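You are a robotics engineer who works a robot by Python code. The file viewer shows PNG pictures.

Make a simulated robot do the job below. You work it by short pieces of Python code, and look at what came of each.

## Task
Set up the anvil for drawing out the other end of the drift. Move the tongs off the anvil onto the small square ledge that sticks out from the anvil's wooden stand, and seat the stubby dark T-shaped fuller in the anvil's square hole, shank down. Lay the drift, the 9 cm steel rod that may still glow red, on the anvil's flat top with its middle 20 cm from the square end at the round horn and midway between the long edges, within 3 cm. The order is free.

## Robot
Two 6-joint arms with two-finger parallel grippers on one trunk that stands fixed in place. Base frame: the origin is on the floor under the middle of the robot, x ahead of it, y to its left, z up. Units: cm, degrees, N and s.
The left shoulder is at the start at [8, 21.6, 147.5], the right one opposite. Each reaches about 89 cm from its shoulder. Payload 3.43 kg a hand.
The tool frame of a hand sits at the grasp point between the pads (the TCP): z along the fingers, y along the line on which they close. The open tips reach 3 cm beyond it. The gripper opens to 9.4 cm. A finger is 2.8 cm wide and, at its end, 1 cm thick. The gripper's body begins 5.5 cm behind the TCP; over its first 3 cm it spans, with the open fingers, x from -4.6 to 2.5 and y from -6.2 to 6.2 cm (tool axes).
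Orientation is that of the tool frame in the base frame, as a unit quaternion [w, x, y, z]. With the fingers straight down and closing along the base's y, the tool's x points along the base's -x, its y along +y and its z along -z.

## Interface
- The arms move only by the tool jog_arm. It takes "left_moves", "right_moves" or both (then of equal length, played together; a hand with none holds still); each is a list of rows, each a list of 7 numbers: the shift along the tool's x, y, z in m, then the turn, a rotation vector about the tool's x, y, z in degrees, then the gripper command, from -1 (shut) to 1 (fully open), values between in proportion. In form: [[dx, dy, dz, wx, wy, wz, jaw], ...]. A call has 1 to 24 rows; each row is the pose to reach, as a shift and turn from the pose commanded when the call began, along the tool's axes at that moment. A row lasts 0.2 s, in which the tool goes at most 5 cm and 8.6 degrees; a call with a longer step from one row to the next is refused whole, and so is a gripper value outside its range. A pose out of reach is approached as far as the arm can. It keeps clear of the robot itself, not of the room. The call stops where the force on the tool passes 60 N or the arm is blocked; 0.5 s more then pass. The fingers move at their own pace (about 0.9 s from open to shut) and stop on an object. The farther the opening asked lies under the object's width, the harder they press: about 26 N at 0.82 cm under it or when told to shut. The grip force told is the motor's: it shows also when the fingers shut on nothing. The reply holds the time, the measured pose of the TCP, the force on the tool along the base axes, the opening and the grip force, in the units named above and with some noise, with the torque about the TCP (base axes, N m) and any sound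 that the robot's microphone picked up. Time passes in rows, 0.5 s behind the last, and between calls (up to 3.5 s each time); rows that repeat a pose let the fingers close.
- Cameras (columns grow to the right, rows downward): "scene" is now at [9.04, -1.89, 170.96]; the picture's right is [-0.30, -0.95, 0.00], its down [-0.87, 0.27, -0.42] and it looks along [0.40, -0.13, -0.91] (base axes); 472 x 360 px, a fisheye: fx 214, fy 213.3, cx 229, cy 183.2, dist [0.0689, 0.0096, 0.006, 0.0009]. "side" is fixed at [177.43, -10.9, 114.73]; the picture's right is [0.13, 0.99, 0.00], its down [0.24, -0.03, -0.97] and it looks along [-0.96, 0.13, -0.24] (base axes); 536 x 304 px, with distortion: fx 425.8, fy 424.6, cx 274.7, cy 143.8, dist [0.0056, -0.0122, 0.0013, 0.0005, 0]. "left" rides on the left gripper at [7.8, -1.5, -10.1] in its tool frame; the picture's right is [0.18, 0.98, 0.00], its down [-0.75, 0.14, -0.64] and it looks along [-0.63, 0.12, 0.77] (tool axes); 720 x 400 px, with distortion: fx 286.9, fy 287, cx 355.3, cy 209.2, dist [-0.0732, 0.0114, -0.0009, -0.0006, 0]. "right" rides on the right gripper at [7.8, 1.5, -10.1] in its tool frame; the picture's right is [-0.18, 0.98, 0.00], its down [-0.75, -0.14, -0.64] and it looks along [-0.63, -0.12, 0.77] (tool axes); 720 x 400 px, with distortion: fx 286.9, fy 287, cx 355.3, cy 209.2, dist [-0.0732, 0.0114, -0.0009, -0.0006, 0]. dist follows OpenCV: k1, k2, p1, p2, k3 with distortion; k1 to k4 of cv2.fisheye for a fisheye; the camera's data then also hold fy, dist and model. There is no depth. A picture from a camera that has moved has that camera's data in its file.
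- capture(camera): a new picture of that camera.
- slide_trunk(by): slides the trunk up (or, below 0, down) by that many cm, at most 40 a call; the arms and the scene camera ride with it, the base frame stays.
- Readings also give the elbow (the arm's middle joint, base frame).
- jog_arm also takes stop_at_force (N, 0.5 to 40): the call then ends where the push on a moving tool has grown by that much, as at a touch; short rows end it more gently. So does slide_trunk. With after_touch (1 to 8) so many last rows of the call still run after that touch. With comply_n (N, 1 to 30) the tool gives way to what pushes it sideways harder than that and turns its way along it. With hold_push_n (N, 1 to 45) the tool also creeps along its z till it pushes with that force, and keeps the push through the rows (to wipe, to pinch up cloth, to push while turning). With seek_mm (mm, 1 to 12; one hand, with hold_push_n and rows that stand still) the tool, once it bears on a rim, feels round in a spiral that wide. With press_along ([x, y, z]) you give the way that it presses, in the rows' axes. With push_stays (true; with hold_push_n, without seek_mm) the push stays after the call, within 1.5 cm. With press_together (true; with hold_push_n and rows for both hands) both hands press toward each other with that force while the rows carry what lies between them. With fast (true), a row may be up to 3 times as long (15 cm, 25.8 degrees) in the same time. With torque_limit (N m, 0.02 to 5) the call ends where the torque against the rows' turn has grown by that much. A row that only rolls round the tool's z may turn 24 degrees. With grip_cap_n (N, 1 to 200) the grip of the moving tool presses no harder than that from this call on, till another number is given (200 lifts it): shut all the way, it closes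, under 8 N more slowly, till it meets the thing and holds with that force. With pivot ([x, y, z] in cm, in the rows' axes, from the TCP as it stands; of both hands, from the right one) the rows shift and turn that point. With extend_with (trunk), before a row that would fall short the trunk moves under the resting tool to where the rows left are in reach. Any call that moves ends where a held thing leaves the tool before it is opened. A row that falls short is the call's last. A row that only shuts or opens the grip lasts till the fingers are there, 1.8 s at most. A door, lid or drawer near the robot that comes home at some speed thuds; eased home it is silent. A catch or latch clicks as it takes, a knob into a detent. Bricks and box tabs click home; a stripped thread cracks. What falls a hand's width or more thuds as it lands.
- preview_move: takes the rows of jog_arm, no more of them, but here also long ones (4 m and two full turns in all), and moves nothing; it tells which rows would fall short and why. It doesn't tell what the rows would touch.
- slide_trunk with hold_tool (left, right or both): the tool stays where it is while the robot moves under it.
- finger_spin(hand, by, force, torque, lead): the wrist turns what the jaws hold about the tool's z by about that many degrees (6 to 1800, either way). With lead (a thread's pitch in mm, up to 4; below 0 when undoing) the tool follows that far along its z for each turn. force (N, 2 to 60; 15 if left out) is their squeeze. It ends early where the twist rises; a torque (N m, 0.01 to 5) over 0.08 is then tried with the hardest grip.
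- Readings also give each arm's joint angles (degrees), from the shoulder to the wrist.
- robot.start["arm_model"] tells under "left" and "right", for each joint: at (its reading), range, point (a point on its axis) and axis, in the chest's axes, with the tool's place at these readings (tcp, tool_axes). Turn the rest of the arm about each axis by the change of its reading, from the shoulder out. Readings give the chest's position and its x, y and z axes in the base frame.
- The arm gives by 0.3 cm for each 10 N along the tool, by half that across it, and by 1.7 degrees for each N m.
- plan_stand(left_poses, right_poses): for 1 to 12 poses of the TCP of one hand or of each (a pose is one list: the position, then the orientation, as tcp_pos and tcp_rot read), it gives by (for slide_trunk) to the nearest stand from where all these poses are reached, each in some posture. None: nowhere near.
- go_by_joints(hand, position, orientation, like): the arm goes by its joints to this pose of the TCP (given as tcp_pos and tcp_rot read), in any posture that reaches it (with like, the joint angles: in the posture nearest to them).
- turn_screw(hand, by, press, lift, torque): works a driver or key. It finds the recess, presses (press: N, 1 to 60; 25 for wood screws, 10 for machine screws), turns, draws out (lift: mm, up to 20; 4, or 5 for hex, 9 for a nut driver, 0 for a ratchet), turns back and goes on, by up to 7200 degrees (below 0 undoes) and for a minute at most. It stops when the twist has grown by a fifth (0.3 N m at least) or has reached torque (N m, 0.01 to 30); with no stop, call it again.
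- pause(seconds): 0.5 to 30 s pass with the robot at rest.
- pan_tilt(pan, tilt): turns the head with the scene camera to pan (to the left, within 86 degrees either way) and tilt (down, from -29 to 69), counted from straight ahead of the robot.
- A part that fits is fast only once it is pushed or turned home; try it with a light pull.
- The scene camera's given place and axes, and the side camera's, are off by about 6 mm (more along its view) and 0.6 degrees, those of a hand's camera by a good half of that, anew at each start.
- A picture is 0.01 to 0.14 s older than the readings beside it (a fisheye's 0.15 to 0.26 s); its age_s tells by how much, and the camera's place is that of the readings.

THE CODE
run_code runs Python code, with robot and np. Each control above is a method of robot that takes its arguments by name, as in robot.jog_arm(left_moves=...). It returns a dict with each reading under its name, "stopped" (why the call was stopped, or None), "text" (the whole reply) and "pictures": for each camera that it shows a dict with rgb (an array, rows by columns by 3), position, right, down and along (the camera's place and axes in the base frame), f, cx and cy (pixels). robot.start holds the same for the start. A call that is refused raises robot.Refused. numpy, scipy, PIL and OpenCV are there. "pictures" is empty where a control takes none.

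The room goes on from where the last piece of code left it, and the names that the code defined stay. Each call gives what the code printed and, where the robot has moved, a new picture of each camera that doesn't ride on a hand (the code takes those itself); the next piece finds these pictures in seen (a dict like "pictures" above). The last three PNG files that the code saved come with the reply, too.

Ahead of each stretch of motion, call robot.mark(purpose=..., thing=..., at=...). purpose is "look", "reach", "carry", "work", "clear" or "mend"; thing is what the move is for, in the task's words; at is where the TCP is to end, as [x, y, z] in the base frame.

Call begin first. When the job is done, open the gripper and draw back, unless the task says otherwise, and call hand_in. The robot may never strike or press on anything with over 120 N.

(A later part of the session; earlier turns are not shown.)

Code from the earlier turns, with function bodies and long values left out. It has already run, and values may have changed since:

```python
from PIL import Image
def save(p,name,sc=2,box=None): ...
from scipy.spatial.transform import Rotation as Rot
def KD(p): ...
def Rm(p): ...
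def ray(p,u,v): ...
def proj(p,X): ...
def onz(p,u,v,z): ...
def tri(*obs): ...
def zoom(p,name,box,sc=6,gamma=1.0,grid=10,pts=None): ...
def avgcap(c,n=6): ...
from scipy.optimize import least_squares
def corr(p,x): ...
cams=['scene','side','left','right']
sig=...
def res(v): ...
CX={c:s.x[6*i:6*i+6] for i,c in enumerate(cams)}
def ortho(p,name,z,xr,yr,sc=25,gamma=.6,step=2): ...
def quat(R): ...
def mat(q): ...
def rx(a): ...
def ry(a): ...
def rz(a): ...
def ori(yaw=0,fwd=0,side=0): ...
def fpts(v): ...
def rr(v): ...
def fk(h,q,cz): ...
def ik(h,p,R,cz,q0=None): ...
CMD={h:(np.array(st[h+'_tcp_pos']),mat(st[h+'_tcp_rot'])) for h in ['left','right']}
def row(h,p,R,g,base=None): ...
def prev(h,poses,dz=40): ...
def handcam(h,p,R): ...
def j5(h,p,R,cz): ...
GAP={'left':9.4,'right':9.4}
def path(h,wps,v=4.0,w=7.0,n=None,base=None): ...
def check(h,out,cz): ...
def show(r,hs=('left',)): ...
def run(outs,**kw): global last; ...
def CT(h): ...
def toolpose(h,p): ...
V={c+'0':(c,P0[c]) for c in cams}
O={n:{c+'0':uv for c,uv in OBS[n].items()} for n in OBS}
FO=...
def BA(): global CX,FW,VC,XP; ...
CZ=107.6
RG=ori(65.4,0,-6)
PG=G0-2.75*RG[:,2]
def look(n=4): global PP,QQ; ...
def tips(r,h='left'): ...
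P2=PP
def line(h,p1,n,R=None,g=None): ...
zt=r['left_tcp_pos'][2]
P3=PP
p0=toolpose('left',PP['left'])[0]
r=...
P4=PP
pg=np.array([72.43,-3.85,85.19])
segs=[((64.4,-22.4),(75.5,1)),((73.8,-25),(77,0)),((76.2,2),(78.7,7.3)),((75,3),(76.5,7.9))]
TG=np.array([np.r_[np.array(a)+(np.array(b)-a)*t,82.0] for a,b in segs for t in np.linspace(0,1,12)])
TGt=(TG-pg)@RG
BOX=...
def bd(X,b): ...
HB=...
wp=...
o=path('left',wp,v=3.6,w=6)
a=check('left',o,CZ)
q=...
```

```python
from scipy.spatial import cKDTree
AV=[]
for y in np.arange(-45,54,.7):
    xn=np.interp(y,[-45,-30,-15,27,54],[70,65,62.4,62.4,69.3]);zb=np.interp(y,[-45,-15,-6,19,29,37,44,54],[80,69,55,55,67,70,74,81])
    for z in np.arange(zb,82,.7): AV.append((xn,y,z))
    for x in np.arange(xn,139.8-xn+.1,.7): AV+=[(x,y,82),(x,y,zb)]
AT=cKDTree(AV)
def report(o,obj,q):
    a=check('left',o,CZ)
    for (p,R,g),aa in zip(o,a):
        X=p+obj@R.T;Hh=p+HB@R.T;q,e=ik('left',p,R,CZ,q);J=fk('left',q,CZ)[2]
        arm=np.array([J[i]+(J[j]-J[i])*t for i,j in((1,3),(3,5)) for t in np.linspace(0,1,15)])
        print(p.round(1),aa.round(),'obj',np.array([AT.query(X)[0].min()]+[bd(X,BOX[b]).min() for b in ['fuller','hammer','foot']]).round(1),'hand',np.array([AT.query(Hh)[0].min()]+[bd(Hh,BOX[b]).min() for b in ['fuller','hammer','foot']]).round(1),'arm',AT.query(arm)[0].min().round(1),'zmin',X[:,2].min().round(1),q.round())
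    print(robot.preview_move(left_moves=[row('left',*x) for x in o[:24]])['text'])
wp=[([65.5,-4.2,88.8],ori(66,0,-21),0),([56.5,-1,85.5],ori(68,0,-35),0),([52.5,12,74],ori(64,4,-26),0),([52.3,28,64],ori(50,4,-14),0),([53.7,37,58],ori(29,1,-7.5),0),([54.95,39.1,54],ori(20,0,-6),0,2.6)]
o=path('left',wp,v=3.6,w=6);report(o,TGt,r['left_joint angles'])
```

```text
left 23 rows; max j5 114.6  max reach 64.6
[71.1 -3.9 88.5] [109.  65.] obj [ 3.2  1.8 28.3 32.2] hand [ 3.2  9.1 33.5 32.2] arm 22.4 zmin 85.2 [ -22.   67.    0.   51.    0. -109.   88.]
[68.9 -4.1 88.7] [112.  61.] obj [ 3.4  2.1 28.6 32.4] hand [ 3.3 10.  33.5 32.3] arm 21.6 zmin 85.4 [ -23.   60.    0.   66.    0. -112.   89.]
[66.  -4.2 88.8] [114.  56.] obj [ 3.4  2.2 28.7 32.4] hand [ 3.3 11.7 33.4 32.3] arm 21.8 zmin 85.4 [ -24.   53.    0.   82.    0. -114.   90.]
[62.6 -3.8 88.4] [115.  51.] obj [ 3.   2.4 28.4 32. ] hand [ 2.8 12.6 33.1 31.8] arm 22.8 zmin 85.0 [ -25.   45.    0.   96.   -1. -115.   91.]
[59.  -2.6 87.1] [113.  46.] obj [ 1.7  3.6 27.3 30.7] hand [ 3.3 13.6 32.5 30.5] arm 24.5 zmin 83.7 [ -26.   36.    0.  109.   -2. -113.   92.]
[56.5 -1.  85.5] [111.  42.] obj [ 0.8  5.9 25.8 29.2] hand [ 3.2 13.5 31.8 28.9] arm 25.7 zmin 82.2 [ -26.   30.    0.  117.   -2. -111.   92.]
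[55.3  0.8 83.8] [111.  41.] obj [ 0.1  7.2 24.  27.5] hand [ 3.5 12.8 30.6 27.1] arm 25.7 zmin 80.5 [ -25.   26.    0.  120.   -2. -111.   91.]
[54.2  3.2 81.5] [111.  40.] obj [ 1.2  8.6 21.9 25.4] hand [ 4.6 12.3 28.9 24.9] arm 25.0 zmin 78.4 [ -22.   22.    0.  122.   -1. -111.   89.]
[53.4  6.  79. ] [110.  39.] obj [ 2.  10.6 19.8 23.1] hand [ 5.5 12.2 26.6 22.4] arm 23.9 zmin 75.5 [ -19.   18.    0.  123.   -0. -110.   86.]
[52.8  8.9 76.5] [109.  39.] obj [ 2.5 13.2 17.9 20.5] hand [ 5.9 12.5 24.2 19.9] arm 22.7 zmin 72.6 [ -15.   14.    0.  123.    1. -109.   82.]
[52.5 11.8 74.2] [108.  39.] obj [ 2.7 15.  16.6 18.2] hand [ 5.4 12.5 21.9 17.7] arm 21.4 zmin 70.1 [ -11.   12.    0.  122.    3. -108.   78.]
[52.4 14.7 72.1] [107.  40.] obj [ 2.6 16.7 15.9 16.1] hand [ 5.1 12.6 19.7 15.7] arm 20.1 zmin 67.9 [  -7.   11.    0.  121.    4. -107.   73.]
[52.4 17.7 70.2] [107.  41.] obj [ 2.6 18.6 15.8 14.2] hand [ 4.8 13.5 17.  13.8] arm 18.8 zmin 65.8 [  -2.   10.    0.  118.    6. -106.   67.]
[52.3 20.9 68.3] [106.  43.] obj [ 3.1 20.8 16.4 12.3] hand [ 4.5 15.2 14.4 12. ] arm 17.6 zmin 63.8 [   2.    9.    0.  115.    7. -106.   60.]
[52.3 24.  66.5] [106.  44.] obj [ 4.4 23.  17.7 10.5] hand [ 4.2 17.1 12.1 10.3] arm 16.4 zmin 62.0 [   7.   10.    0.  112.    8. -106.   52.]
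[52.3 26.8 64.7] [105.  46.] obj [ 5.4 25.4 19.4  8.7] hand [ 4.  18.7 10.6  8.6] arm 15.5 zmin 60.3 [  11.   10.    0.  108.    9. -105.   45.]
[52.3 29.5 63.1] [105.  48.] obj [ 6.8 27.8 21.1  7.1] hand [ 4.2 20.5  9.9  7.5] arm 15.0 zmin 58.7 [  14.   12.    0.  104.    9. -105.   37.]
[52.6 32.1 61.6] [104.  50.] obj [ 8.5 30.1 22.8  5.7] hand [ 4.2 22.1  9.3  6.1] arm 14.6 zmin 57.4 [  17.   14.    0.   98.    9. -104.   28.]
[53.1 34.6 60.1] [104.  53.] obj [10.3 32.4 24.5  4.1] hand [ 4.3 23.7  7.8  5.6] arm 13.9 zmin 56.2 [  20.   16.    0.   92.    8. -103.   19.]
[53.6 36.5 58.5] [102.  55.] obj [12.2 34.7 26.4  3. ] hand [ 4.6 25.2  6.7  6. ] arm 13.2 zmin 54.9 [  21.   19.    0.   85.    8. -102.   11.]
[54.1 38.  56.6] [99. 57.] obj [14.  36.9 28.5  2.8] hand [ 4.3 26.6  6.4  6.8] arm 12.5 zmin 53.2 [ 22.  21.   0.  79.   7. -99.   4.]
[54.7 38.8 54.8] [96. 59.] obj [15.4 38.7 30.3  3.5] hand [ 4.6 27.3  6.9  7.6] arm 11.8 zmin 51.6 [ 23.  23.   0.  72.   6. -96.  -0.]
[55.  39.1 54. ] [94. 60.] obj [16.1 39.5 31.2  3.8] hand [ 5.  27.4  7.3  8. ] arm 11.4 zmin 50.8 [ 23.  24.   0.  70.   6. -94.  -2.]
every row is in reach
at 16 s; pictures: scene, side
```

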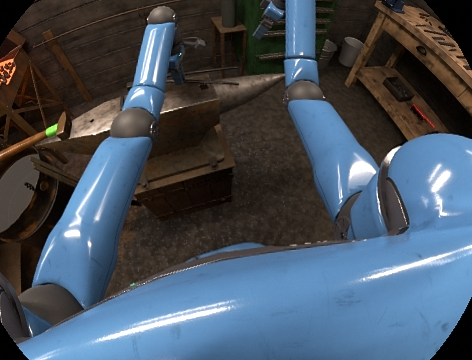

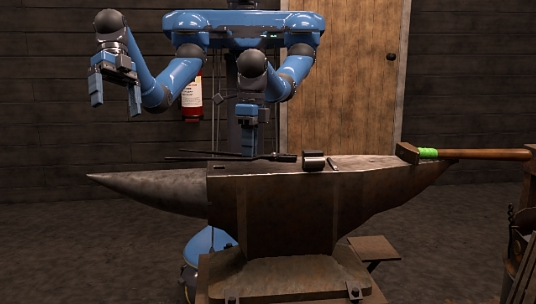

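```python
wp=[([65,-4.6,88.8],ori(68,0,-23.5),0),([54,-2.5,86],ori(73,0,-40),0),([50.3,11,74],ori(69,3,-30),0),([50.5,28,64],ori(52,5,-16),0),([52.5,37,58.3],ori(28,2,-8),0),([54.85,39.2,54],ori(17,0,-6),0,2.8)]
o=path('left',wp,v=3.9,w=6.8);report(o,TGt,r['left_joint angles'])
```

```text
left 23 rows; max j5 113.2  max reach 64.5
[71.1 -4.  88.5] [108.  65.] obj [ 3.2  1.8 28.3 32.2] hand [ 3.2  9.1 33.6 32.2] arm 22.4 zmin 85.2 [ -22.   67.    0.   51.    0. -108.   88.]
[68.9 -4.4 88.7] [111.  61.] obj [ 3.4  2.3 28.8 32.4] hand [ 3.3 10.2 33.8 32.3] arm 21.6 zmin 85.4 [ -23.   60.    0.   67.    0. -111.   90.]
[65.9 -4.6 88.8] [113.  56.] obj [ 3.4  2.5 29.  32.4] hand [ 3.3 12.  33.9 32.3] arm 21.9 zmin 85.4 [ -25.   52.    0.   83.   -1. -113.   92.]
[62.3 -4.4 88.6] [113.  51.] obj [ 3.2  2.9 28.9 32.2] hand [ 3.  13.4 34.  32. ] arm 23.3 zmin 85.2 [ -27.   44.    0.   97.   -3. -113.   94.]
[58.  -3.8 87.7] [112.  44.] obj [ 2.3  5.5 28.2 31.3] hand [ 4.4 15.3 34.5 31.1] arm 25.9 zmin 84.3 [ -29.   35.    0.  112.   -6. -112.   96.]
[54.6 -2.8 86.4] [109.  40.] obj [ 2.8  8.7 27.4 30.1] hand [ 5.3 16.4 34.9 29.8] arm 28.2 zmin 83.1 [ -31.   27.    0.  121.   -9. -109.   98.]
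[53.1 -1.5 84.9] [109.  39.] obj [ 3.2 10.1 26.2 28.6] hand [ 5.9 16.5 34.  28.3] arm 28.6 zmin 81.6 [ -31.   23.    0.  124.   -9. -109.   98.]
[52.   0.9 82.5] [108.  37.] obj [ 4.2 11.3 24.  26.4] hand [ 6.7 15.9 32.1 26. ] arm 28.0 zmin 79.4 [ -28.   19.    0.  127.   -8. -108.   96.]
[51.1  4.  79.7] [107.  36.] obj [ 5.  12.8 21.5 23.7] hand [ 7.6 15.4 29.5 23.3] arm 26.9 zmin 76.7 [ -25.   14.    0.  128.   -5. -107.   93.]
[50.5  7.3 76.8] [106.  36.] obj [ 5.5 15.  19.3 20.9] hand [ 8.3 15.5 26.5 20.5] arm 25.6 zmin 73.5 [ -20.   10.    0.  129.   -2. -106.   89.]
[50.3 10.6 74.3] [105.  37.] obj [ 5.7 16.8 17.8 18.4] hand [ 8.3 15.4 23.6 18.1] arm 24.3 zmin 70.7 [ -15.    7.    0.  128.    0. -105.   85.]
[50.3 13.8 72.1] [104.  38.] obj [ 5.5 18.2 16.9 16.4] hand [ 7.9 15.2 20.8 16. ] arm 22.9 zmin 68.2 [  -9.    6.    0.  126.    3. -104.   79.]
[50.3 17.2 70.1] [103.  39.] obj [ 5.2 19.9 16.5 14.3] hand [ 7.4 15.9 18.2 14. ] arm 21.6 zmin 65.9 [  -3.    5.    0.  124.    5. -103.   72.]
[50.4 20.8 68.1] [103.  40.] obj [ 5.5 21.8 16.9 12.4] hand [ 7.  17.3 15.3 12.2] arm 20.2 zmin 63.7 [   2.    5.    0.  120.    7. -103.   63.]
[50.4 24.2 66.2] [104.  42.] obj [ 6.4 24.1 18.  10.5] hand [ 6.5 19.2 13.  10.4] arm 18.9 zmin 61.6 [   7.    5.    0.  116.    9. -104.   54.]
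[50.5 27.2 64.5] [104.  44.] obj [ 7.2 26.5 19.6  8.7] hand [ 6.1 20.8 11.5  8.9] arm 18.0 zmin 59.7 [  12.    7.    0.  112.    9. -104.   45.]
[50.6 29.9 62.9] [104.  46.] obj [ 8.5 28.9 21.1  7.3] hand [ 6.2 22.2 10.8  7.7] arm 17.4 zmin 58.1 [  15.    8.    0.  107.    9. -103.   37.]
[51.  32.5 61.5] [104.  49.] obj [ 9.8 31.1 22.6  5.8] hand [ 6.  23.4 10.6  6.4] arm 16.7 zmin 56.9 [  18.   11.    0.  102.    9. -104.   27.]
[51.7 34.9 60.2] [103.  51.] obj [11.4 33.2 24.2  4.5] hand [ 5.8 24.6  9.7  6.1] arm 15.8 zmin 55.9 [  21.   14.    0.   96.    9. -103.   18.]
[52.4 36.7 58.6] [102.  54.] obj [13.  35.3 26.1  3.6] hand [ 6.  25.7  8.2  6.4] arm 14.7 zmin 54.7 [  22.   17.    0.   89.    8. -102.    9.]
[53.3 38.1 56.6] [99. 57.] obj [14.6 37.4 28.3  3.8] hand [ 5.2 26.8  7.2  7. ] arm 13.4 zmin 53.1 [ 23.  20.   0.  81.   7. -99.   2.]
[54.4 38.9 54.8] [96. 59.] obj [15.8 38.9 30.3  4.2] hand [ 4.9 27.6  7.   7.8] arm 12.1 zmin 51.5 [ 23.  23.   0.  73.   6. -96.  -3.]
[54.8 39.2 54. ] [94. 60.] obj [16.3 39.6 31.2  4.3] hand [ 5.1 27.6  7.3  8.1] arm 11.4 zmin 50.8 [ 23.  24.   0.  69.   6. -94.  -6.]
every row is in reach
at 16 s; pictures: scene, side
```

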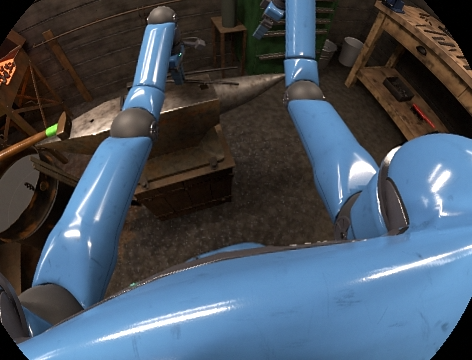

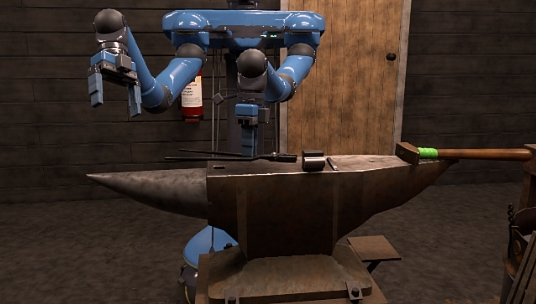

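```python
robot.mark(purpose='carry',thing='tongs',at=[55.1,39.3,51.6])
r=run({'left':o})
look()
zoom(PP['left'],'a.png',(0,0,720,400),2,.6,50);zoom(PP['side'],'b.png',(290,180,450,304),8,.6,10);zoom(PP['scene'],'c.png',(40,110,200,250),7,.6,10)
```

```text
stopped: stopped in row 22 (left hand): the held thing left the tool; the commanded pose is now the measured one t 20.6 chest [-0.03, 0.04, 107.57]
left ('tcp_pos', [53.68, 38.32, 55.49]) ('tcp_rot', [0.018, -0.182, 0.982, -0.057]) ('force', [-0.5, 0.6, -0.2]) ('torque', [-0.02, -0.01, 0.02]) ('finger_gap', 0.0) ('grip_force', 20.7) ('joint angles', [23.1, 20.9, 0.0, 77.2, 6.8, -97.5, -1.1])
at 21 s; pictures: scene, side, a.png, b.png, c.png
```

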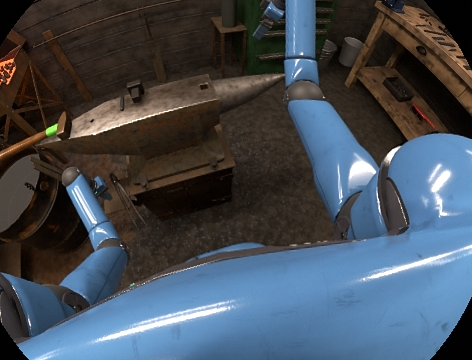

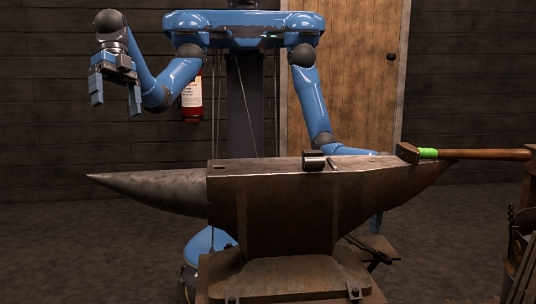

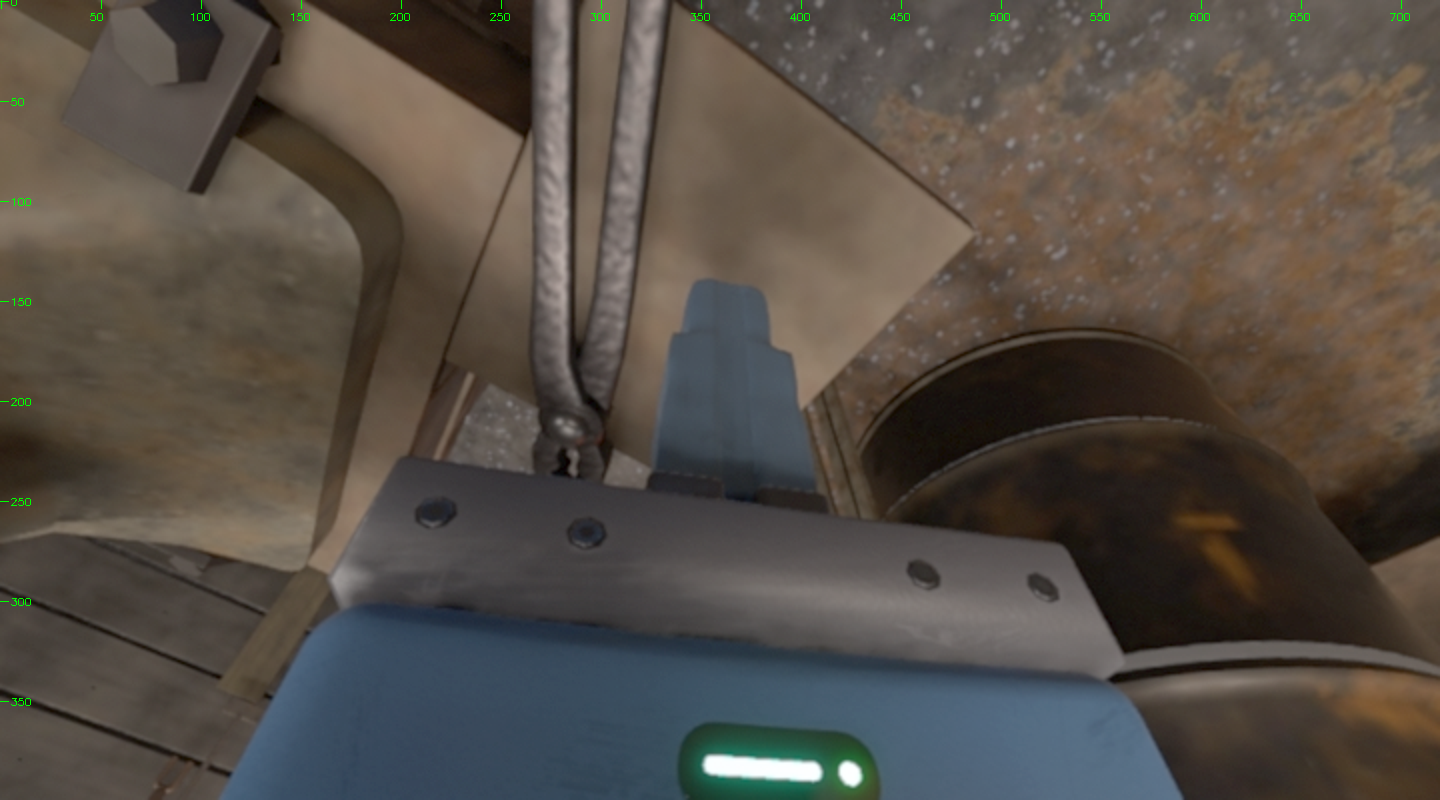

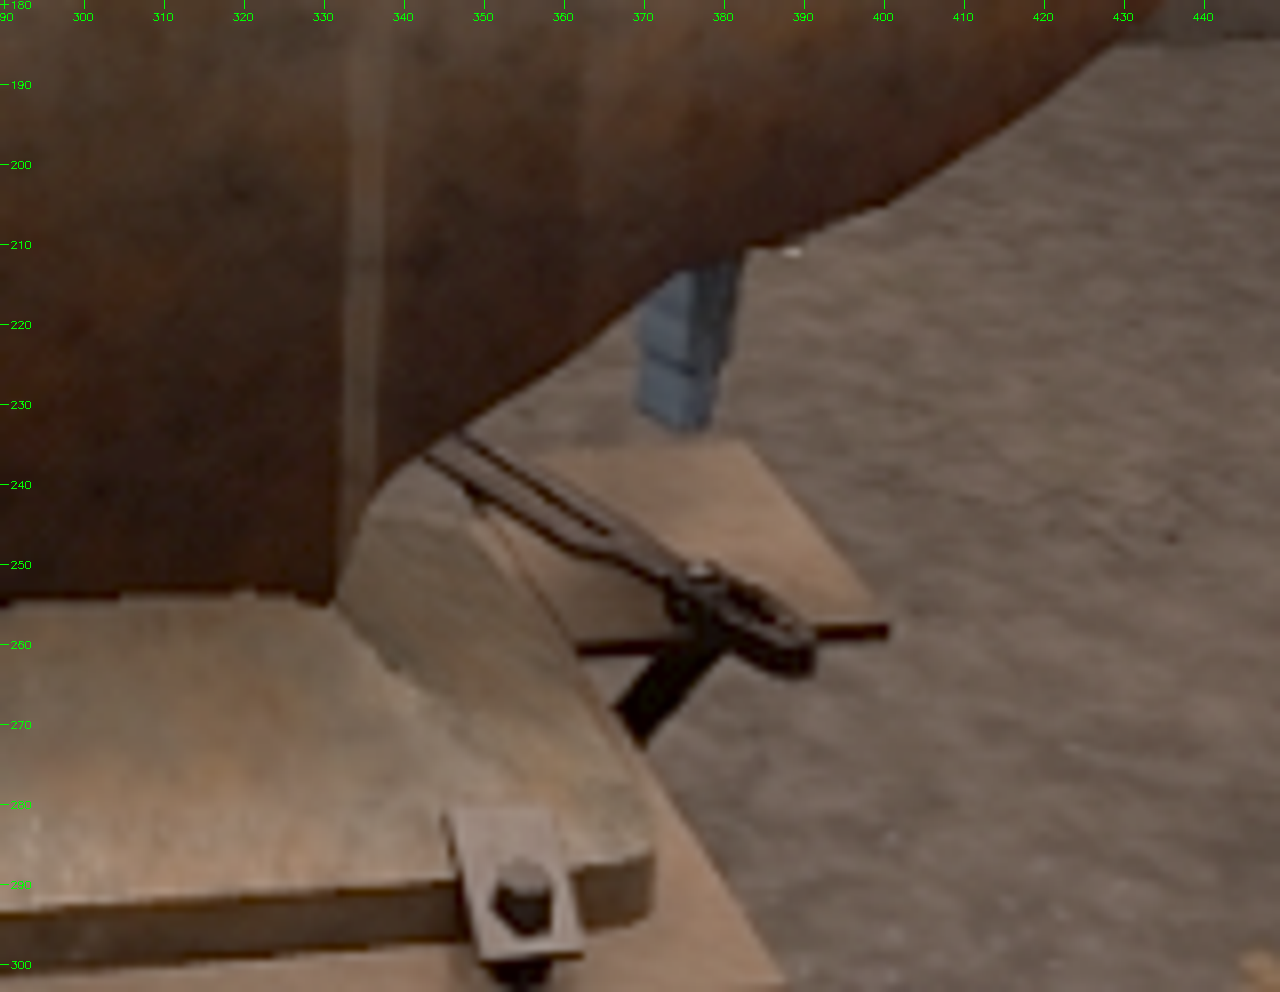

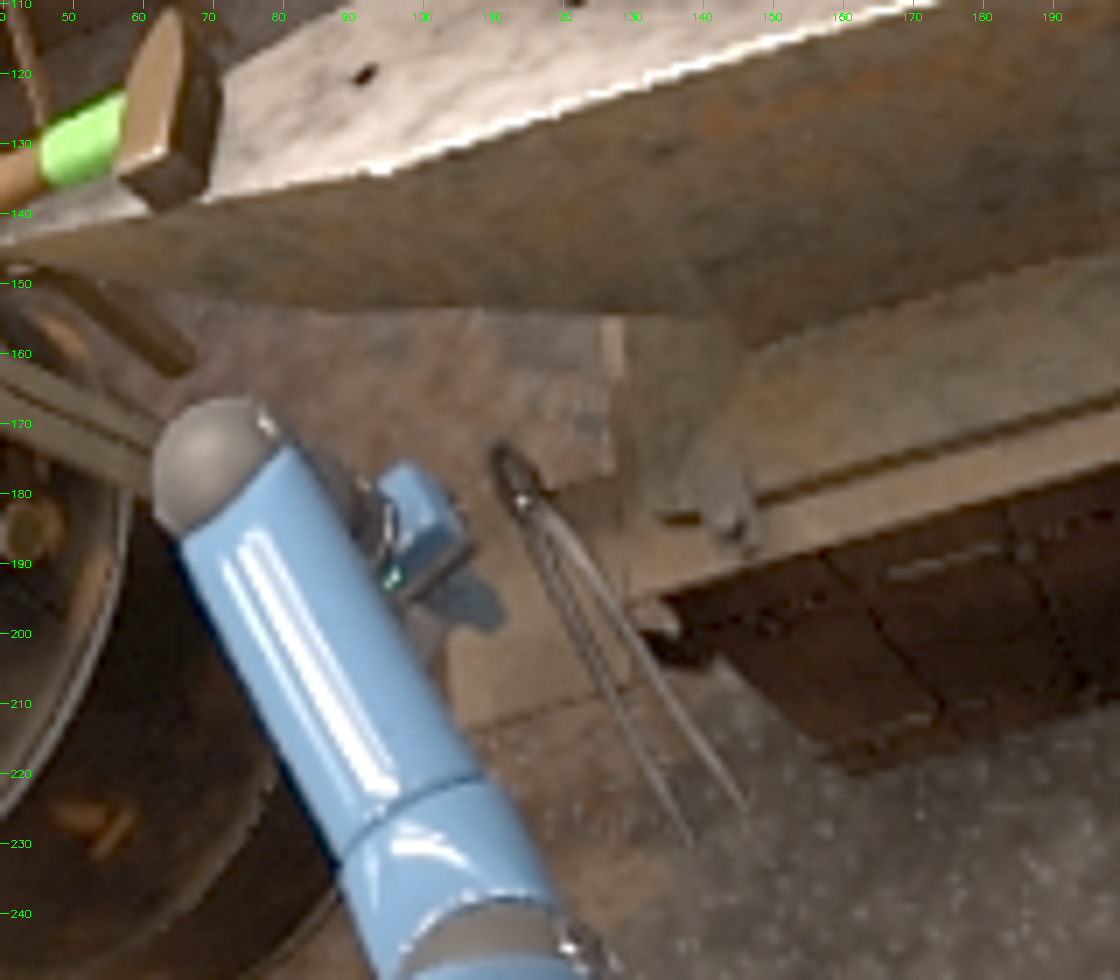

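```python
print(r['text'])
P5=PP
print('ledge corner',tri((QQ['left'],487.5,116),(VC['left0'],411,40.3),(QQ['side'],382.7,234.7)),tri((QQ['left'],223,179),(QQ['side'],361.5,260),(VC['left0'],336.5,101.5)))
print('rivet',tri((QQ['left'],283,213),(QQ['side'],377,251),(QQ['scene'],114.3,181)))
print('ends',onz(QQ['scene'],146.5,224.5,48.9),onz(QQ['scene'],138.7,230.5,48.9))
ortho(QQ['left'],'a.png',48.6,(42,72),(20,50),32,step=2)
ortho(QQ['scene'],'b.png',48.6,(32,72),(15,50),25,step=2)
```

```text
time_s: 20.6
left_tcp_pos: [53.68, 38.32, 55.49]
left_tcp_rot: [0.018, -0.182, 0.982, -0.057]
left_force: [-0.5, 0.6, -0.2]
left_torque: [-0.02, -0.01, 0.02]
left_finger_gap: 0.0
left_grip_force: 20.7
left_joint angles: [23.1, 20.9, 0.0, 77.2, 6.8, -97.5, -1.1]
left_elbow: [23.21, 27.93, 74.86]
right_tcp_pos: [74.95, -34.97, 100.93]
right_tcp_rot: [0.281, -0.422, 0.859, -0.069]
right_force: [-0.7, -1.3, -0.1]
right_torque: [-0.02, 0.04, 0.03]
right_finger_gap: 9.39
right_grip_force: 0.1
right_joint angles: [15.8, 66.1, 0.0, 73.6, 15.9, -108.5, -58.7]
right_elbow: [41.2, -31.15, 96.24]
left joints allow a turn about the tool's z of: [170.0, -170.0]
trunk travel left (down, up): [-40.8, 43.2]
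chest position: [-0.03, 0.04, 107.57]
chest axes: [[1.0, 0.0001, -0.0002], [-0.0001, 1.0, 0.0001], [0.0002, -0.0001, 1.0]]
head pan, tilt: [-17.6, 65.2]
stopped in row 22 (left hand): the held thing left the tool; the commanded pose is now the measured one
ledge corner (array([48.67, 43.62, 48.42]), [0.1, 0.1, 0.03]) (array([64.09, 30.77, 48.36]), [0.17, 0.08, 0.16])
rivet (array([62.45, 36.3 , 50.19]), [0.23, 0.11, 0.26])
ends [38.31 24.48 48.9 ] [36.69 28.25 48.9 ]
at 21 s; pictures: a.png, b.png
```

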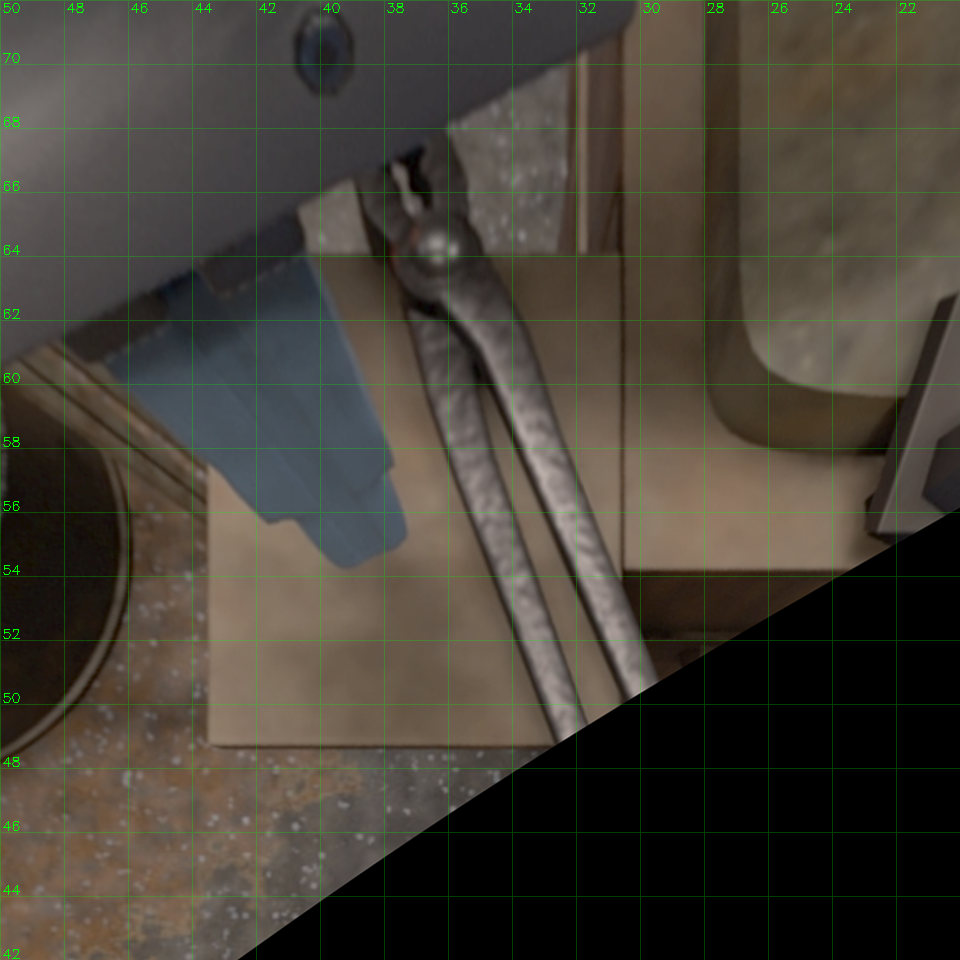

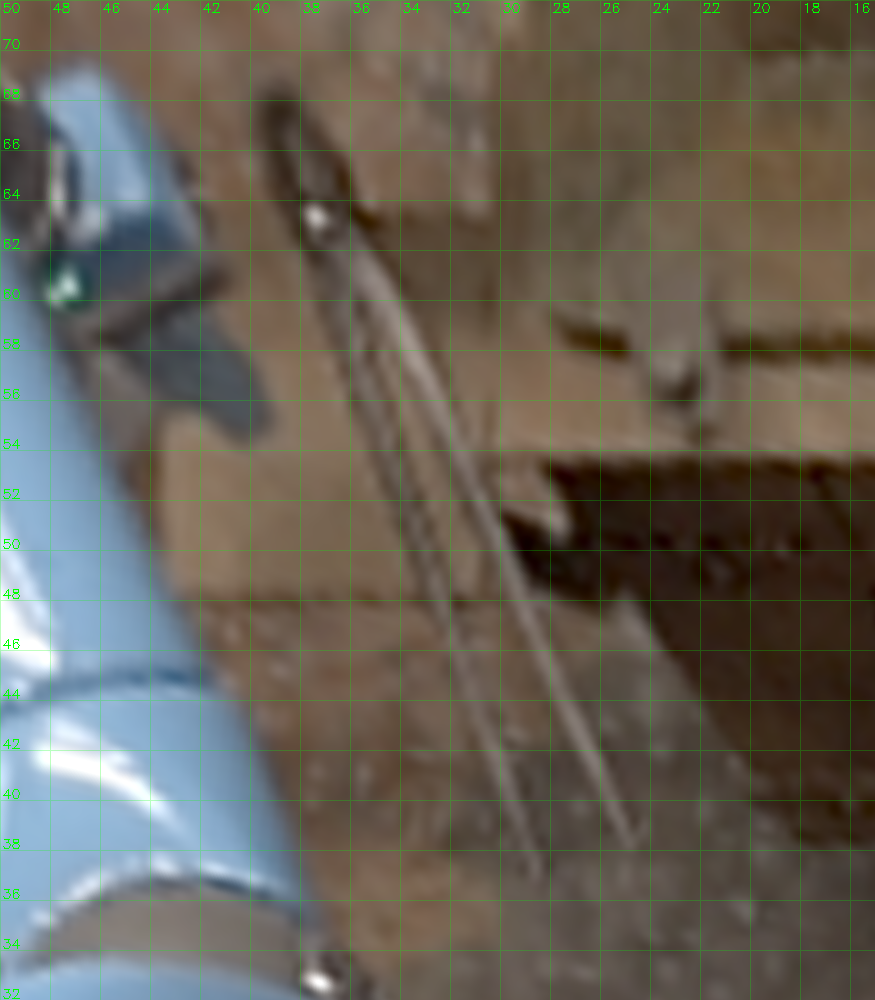

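```python
V.update(left2=('left',P2['left']),left3=('left',P3['left']),left4=('left',P4['left']),right3=('right',P3['right']),left5=('left',P5['left']))
O['hd'].update(left2=(342,30.5),left3=(345,35.5),left4=(347,30),right3=(606,132.7));O['he'].update(left2=(406.5,17),left3=(414.5,20),right3=(643,124.5));O['hc'].update(right3=(597,118));O['cf'].update(right3=(533.7,126));O['rf'].update(right3=(523.3,47.5))
O['l2'].update(left5=(487.5,116))
FO+=[('right3','left','left3',1,1,2.4,(630,159.3)),('right3','left','left3',1,-1,2.4,(603.3,161.5)),('right3','left','left3',-1,1,2.4,(624.3,172)),('left3','left','left3',1,1,2.4,(388,145)),('left3','left','left3',1,-1,2.4,(340,135.5))]
import inspect
def BA():
    global CX,XP,VC,FW
    names=list(O);vs=list(V);nv=len(vs)
    X0=np.array([tri(*[(corr(V[c][1],CX[V[c][0]]),*uv) for c,uv in O[n].items()])[0] for n in names])
    def views(v): return {k:corr(V[k][1],v[6*cams.index(V[k][0]):][:6]+(v[27+6*i:33+6*i] if V[k][0]!='side' else 0)) for i,k in enumerate(vs)}
    def res(v):
        X=v[27+6*nv:].reshape(-1,3);r=[v[:24]/np.concatenate([sig[c] for c in cams]),(v[24:27]-[1.35,3,0])/[.15,.1,.05],v[27:27+6*nv]/np.tile([.04,.04,.04,.07,.07,.07],nv)]
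        q=views(v)
        for k in vs:
            js=[j for j,n in enumerate(names) if k in O[n]]
            if js: r.append(((proj(q[k],X[js])-np.array([O[names[j]][k] for j in js]))/(.5 if V[k][0] in('side','scene') else .9)).ravel())
        for k,h,hv,sx,sy,g,uv in FO:
            p,R=toolpose(h,V[hv][1]);qq=corr(V[k][1],v[6*cams.index(h):][:6]) if k==hv else q[k]
            r.append((proj(qq,p+R@[sx*v[24],sy*(g/2+v[26]),v[25]])[0]-uv)/1.)
        r.append(np.array([X[names.index(n),2]-81.98 for n in ['hc','hd','he','prit','f4']])/.06)
        return np.concatenate(r)
    s=least_squares(res,np.r_[np.concatenate([CX[c] for c in cams]),FW,np.zeros(6*nv),X0.ravel()],loss='soft_l1',max_nfev=20)
    CX={c:s.x[6*i:6*i+6] for i,c in enumerate(cams)};XP=dict(zip(names,s.x[27+6*nv:].reshape(-1,3)));VC=views(s.x);FW=s.x[24:27]
    print(CX,FW,np.sqrt(np.mean(s.fun**2)),np.abs(s.fun).max())
    print({n:XP[n] for n in names})
BA()
ims=[]
for p in [VC['left3'],VC['left4'],corr(P4['right'],CX['right']),VC['right0']]:
    ortho(p,'t.png',82,(67,74),(-15.5,-8.5),60,step=1);ims.append(np.array(Image.open('t.png')))
import os;os.remove('t.png')
Image.fromarray(np.vstack([np.hstack(ims[:2]),np.hstack(ims[2:])])).save('a.png')
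GAP['left']=0
wp=[([52.5,33,69],ori(10,20),1.5),([55.5,22,86],ori(0,42),4),([66,14,93.5],ori(0,33),6.5),([74.5,12.1,93.5],ori(0,12.5),7.5),([76.1,12.05,91.5],ori(0,6.5),7.5,2.5)]
o=path('left',wp,v=4.2,w=7);report(o,np.array([[0,0,3.]]),r['left_joint angles'])
```

```text
{'scene': array([-0.08, -0.16, -0.35,  0.46, -0.15, -0.12]), 'side': array([-0.08, -0.25, -0.45, -0.16,  0.04, -0.11]), 'left': array([-0.14,  0.25, -0.69, -0.07, -0.08, -0.47]), 'right': array([-0.26, -0.02,  0.45, -0.24, -0.32,  0.06])} [1.39 2.96 0.1 ] 0.5308012724112524 2.131750533116516
{'cn': array([ 62.52, -14.81,  81.9 ]), 'cf': array([ 77.39, -14.8 ,  81.97]), 'horn': array([ 70.16, -44.97,  81.07]), 'rn': array([ 64.41, -22.36,  82.42]), 'rf': array([ 73.82, -24.89,  82.39]), 'riv': array([76.19,  2.08, 83.71]), 'prit': array([69.59, 29.98, 82.  ]), 'l1': array([48.73, 30.62, 48.43]), 'l2': array([48.73, 43.5 , 48.65]), 'l3': array([63.79, 43.54, 48.37]), 'st': array([ 54.3 , -18.79,  48.59]), 'b1': array([55.84, 22.06, 51.97]), 'b2': array([55.89, -9.31, 52.33]), 'hc': array([ 71.92, -13.12,  81.99]), 'hd': array([ 71.94, -10.11,  81.93]), 'he': array([ 68.92, -10.02,  81.93]), 'f0': array([74.73,  9.73, 86.82]), 'f1': array([74.55, 14.2 , 87.14]), 'f2': array([77.09,  9.43, 86.94]), 'f3': array([77.11, 14.38, 87.03]), 'f4': array([74.7 ,  9.67, 82.  ]), 's0': array([69.64, 10.85, 85.67]), 's1': array([69.57, 13.28, 85.82]), 's2': array([69.53, 10.63, 83.43]), 's3': array([74.44, 10.69, 85.78])}
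left 18 rows; max j5 118.0  max reach 66.6
[53.4 37.9 56.9] [99. 56.] obj [17.4 39.6 29.3  9.2] hand [ 5.2 26.1  7.2  6.9] arm 13.4 zmin 53.9 [ 22.  19.   0.  82.   6. -99.  -1.]
[53.  36.8 59.9] [101.  53.] obj [15.3 37.  26.5  9.2] hand [ 5.4 23.8  8.3  7.2] arm 14.6 zmin 57.0 [  21.   16.    0.   92.    5. -101.   -2.]
[52.7 35.4 63.8] [103.  48.] obj [12.9 33.7 22.9 10.5] hand [ 5.8 21.5  9.3  9. ] arm 16.0 zmin 60.8 [  18.   13.    0.  102.    3. -103.   -3.]
[52.5 33.7 67.5] [105.  45.] obj [10.8 30.5 19.5 12.8] hand [ 6.2 20.1  9.2 11.8] arm 17.7 zmin 64.6 [  16.   12.    0.  111.    2. -105.   -4.]
[52.6 31.9 71.1] [106.  42.] obj [ 9.7 27.2 16.4 15.8] hand [ 6.9 18.4  9.2 14.9] arm 19.8 zmin 68.4 [  14.   11.    0.  118.    2. -106.   -4.]
[52.9 29.8 74.9] [107.  39.] obj [ 8.6 23.7 13.8 19.3] hand [ 6.8 17.2  8.4 18.6] arm 22.2 zmin 72.2 [  11.   11.    0.  124.    2. -107.   -4.]
[53.4 27.5 78.5] [107.  36.] obj [ 7.3 20.3 12.3 23. ] hand [ 6.  16.4  8.6 22.2] arm 24.5 zmin 76.0 [   9.   12.    0.  129.    3. -107.   -4.]
[54.2 25.2 81.9] [107.  35.] obj [ 6.3 17.2 12.5 26.6] hand [ 5.2 15.1  9.6 25.7] arm 26.4 zmin 79.6 [   6.   15.    0.  132.    3. -107.   -3.]
[55.1 22.9 85. ] [109.  34.] obj [ 5.3 14.9 14.  29.7] hand [ 4.6 12.9 11.7 28.8] arm 27.7 zmin 82.7 [   2.   18.    0.  133.    1. -109.   -1.]
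[56.5 20.6 87.6] [113.  35.] obj [ 5.2 12.5 15.8 32.4] hand [ 5.2 10.7 13.7 31.4] arm 27.7 zmin 85.4 [  -2.   23.    0.  131.   -1. -113.    1.]
[59.1 18.  90.3] [116.  38.] obj [ 6.2  9.1 18.1 35. ] hand [ 5.7  7.7 16.  34.1] arm 26.3 zmin 88.0 [  -5.   31.    0.  125.   -4. -116.    2.]
[62.5 15.7 92.5] [118.  43.] obj [ 8.1  6.1 20.7 37.1] hand [ 7.3  5.7 17.6 36.3] arm 24.5 zmin 90.1 [  -8.   39.    0.  116.   -5. -118.    4.]
[65.7 14.1 93.5] [118.  47.] obj [ 9.   4.5 22.5 38. ] hand [ 8.2  4.6 19.1 37.2] arm 23.1 zmin 91.0 [  -9.   45.    0.  106.   -6. -118.    5.]
[68.8 13.2 93.5] [117.  52.] obj [ 8.9  3.9 23.3 37.9] hand [ 8.2  3.2 20.  37.2] arm 22.0 zmin 90.9 [  -9.   51.    0.   94.   -5. -117.    6.]
[71.8 12.5 93.5] [117.  58.] obj [ 8.7  3.7 24.  37.7] hand [ 8.2  3.2 21.  37.2] arm 21.9 zmin 90.7 [  -9.   59.    0.   78.   -4. -117.    7.]
[74.3 12.1 93.5] [114.  63.] obj [ 8.6  3.6 24.3 37.6] hand [ 8.3  3.3 21.5 37.3] arm 23.2 zmin 90.6 [  -9.   68.    0.   60.   -2. -114.    8.]
[75.6 12.1 92.4] [111.  66.] obj [ 7.4  2.4 24.2 36.4] hand [ 7.2  2.2 21.1 36.2] arm 24.4 zmin 89.4 [  -8.   73.    0.   46.   -1. -111.    8.]
[76.1 12.1 91.5] [108.  67.] obj [ 6.5  1.5 24.1 35.5] hand [ 6.4  1.4 20.7 35.4] arm 24.9 zmin 88.5 [  -8.   75.    0.   39.   -1. -108.    8.]
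left hand would fall short: row 11, 12, 13, 14, 15, 16, 17, 18 (row 11: joint 5 at its end (1 is at the shoulder); short by 1.2 cm and 1.0 degrees; another posture of the arm reaches the last pose; with extend_with the robot looks for a place from which the rows are in reach)
at 21 s; pictures: scene, side, a.png
```

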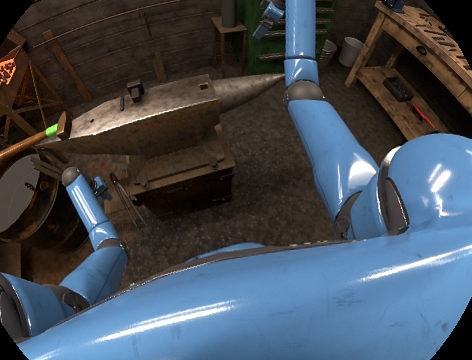

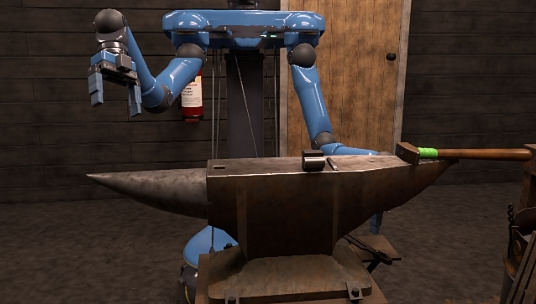

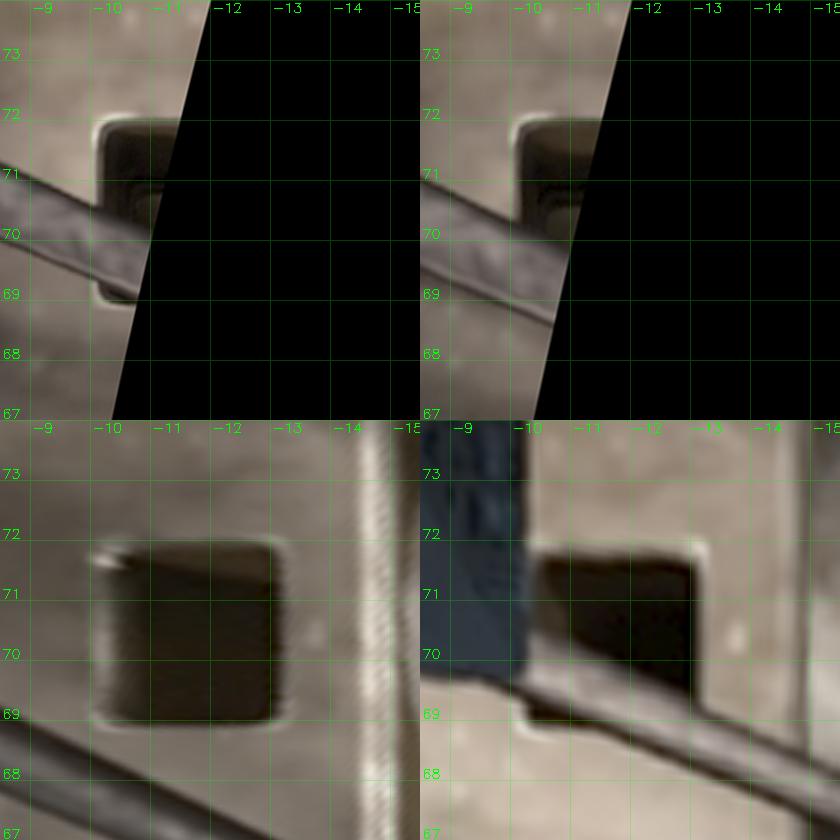

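```python
wp=[([52.5,33,69],ori(10,20),1.5),([56,22,86],ori(0,44),4),([66,14,92.5],ori(0,37),6.5),([74.5,12.0,92.8],ori(0,14.5),7.5),([76.1,11.95,91.3],ori(0,6.5),7.5,2.5)]
o=path('left',wp,v=4.2,w=7);a=check('left',o,CZ)
t=robot.preview_move(left_moves=[row('left',*x) for x in o])['text'];print(t)
assert a[:,0].max()<114 and t.startswith('every')
robot.mark(purpose='reach',thing='fuller',at=[76.55,11.95,87.4])
r=run({'left':o})
look();P6=PP
zoom(PP['left'],'a.png',(200,0,540,280),4,.6,20);zoom(PP['side'],'b.png',(270,100,370,190),10,.6,10);zoom(PP['right'],'c.png',(560,170,720,320),7,.6,10)
```

```text
left 18 rows; max j5 114.1  max reach 66.6
every row is in reach
Traceback (most recent call last):
  File "code22", line 5, in <module>
    assert a[:,0].max()<114 and t.startswith('every')
           ^^^^^^^^^^^^^^^^^^^^^^^^^^^^^^^^^^^^^^^^^^
AssertionError
at 21 s; pictures: scene, side
```

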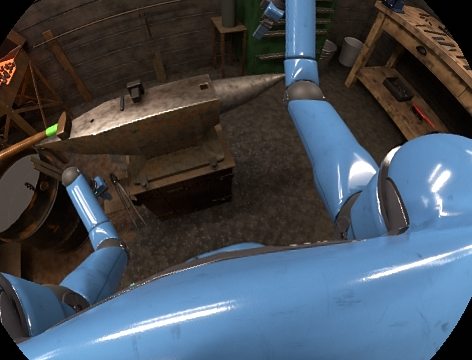

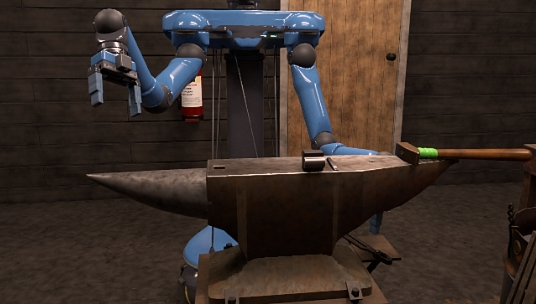

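```python
wp=[([52.5,33,69],ori(10,20),1.5),([56,22,86],ori(0,45),4),([66,14,92.5],ori(0,39),6.5),([74.5,12.0,92.8],ori(0,16),7.5),([76.1,11.95,91.3],ori(0,6.5),7.5,2.5)]
o=path('left',wp,v=4.2,w=7);a=check('left',o,CZ)
robot.mark(purpose='reach',thing='fuller',at=[76.55,11.95,87.4])
r=run({'left':o})
look();P6=PP
zoom(PP['left'],'a.png',(200,0,540,280),4,.6,20);zoom(PP['side'],'b.png',(270,100,370,190),10,.6,10);zoom(PP['right'],'c.png',(560,170,720,320),7,.6,10)
```

```text
left 19 rows; max j5 113.1  max reach 66.6
stopped: None t 25.1 chest [-0.01, 0.04, 107.57]
left ('tcp_pos', [76.08, 11.97, 91.5]) ('tcp_rot', [0.057, 0.0, 0.998, -0.001]) ('force', [-0.3, -0.1, 0.5]) ('torque', [0.02, 0.02, 0.0]) ('finger_gap', 7.51) ('grip_force', 0.1) ('joint angles', [-8.3, 75.4, 0.0, 39.1, -0.9, -108.1, 7.9])
at 25 s; pictures: scene, side, a.png, b.png, c.png
```

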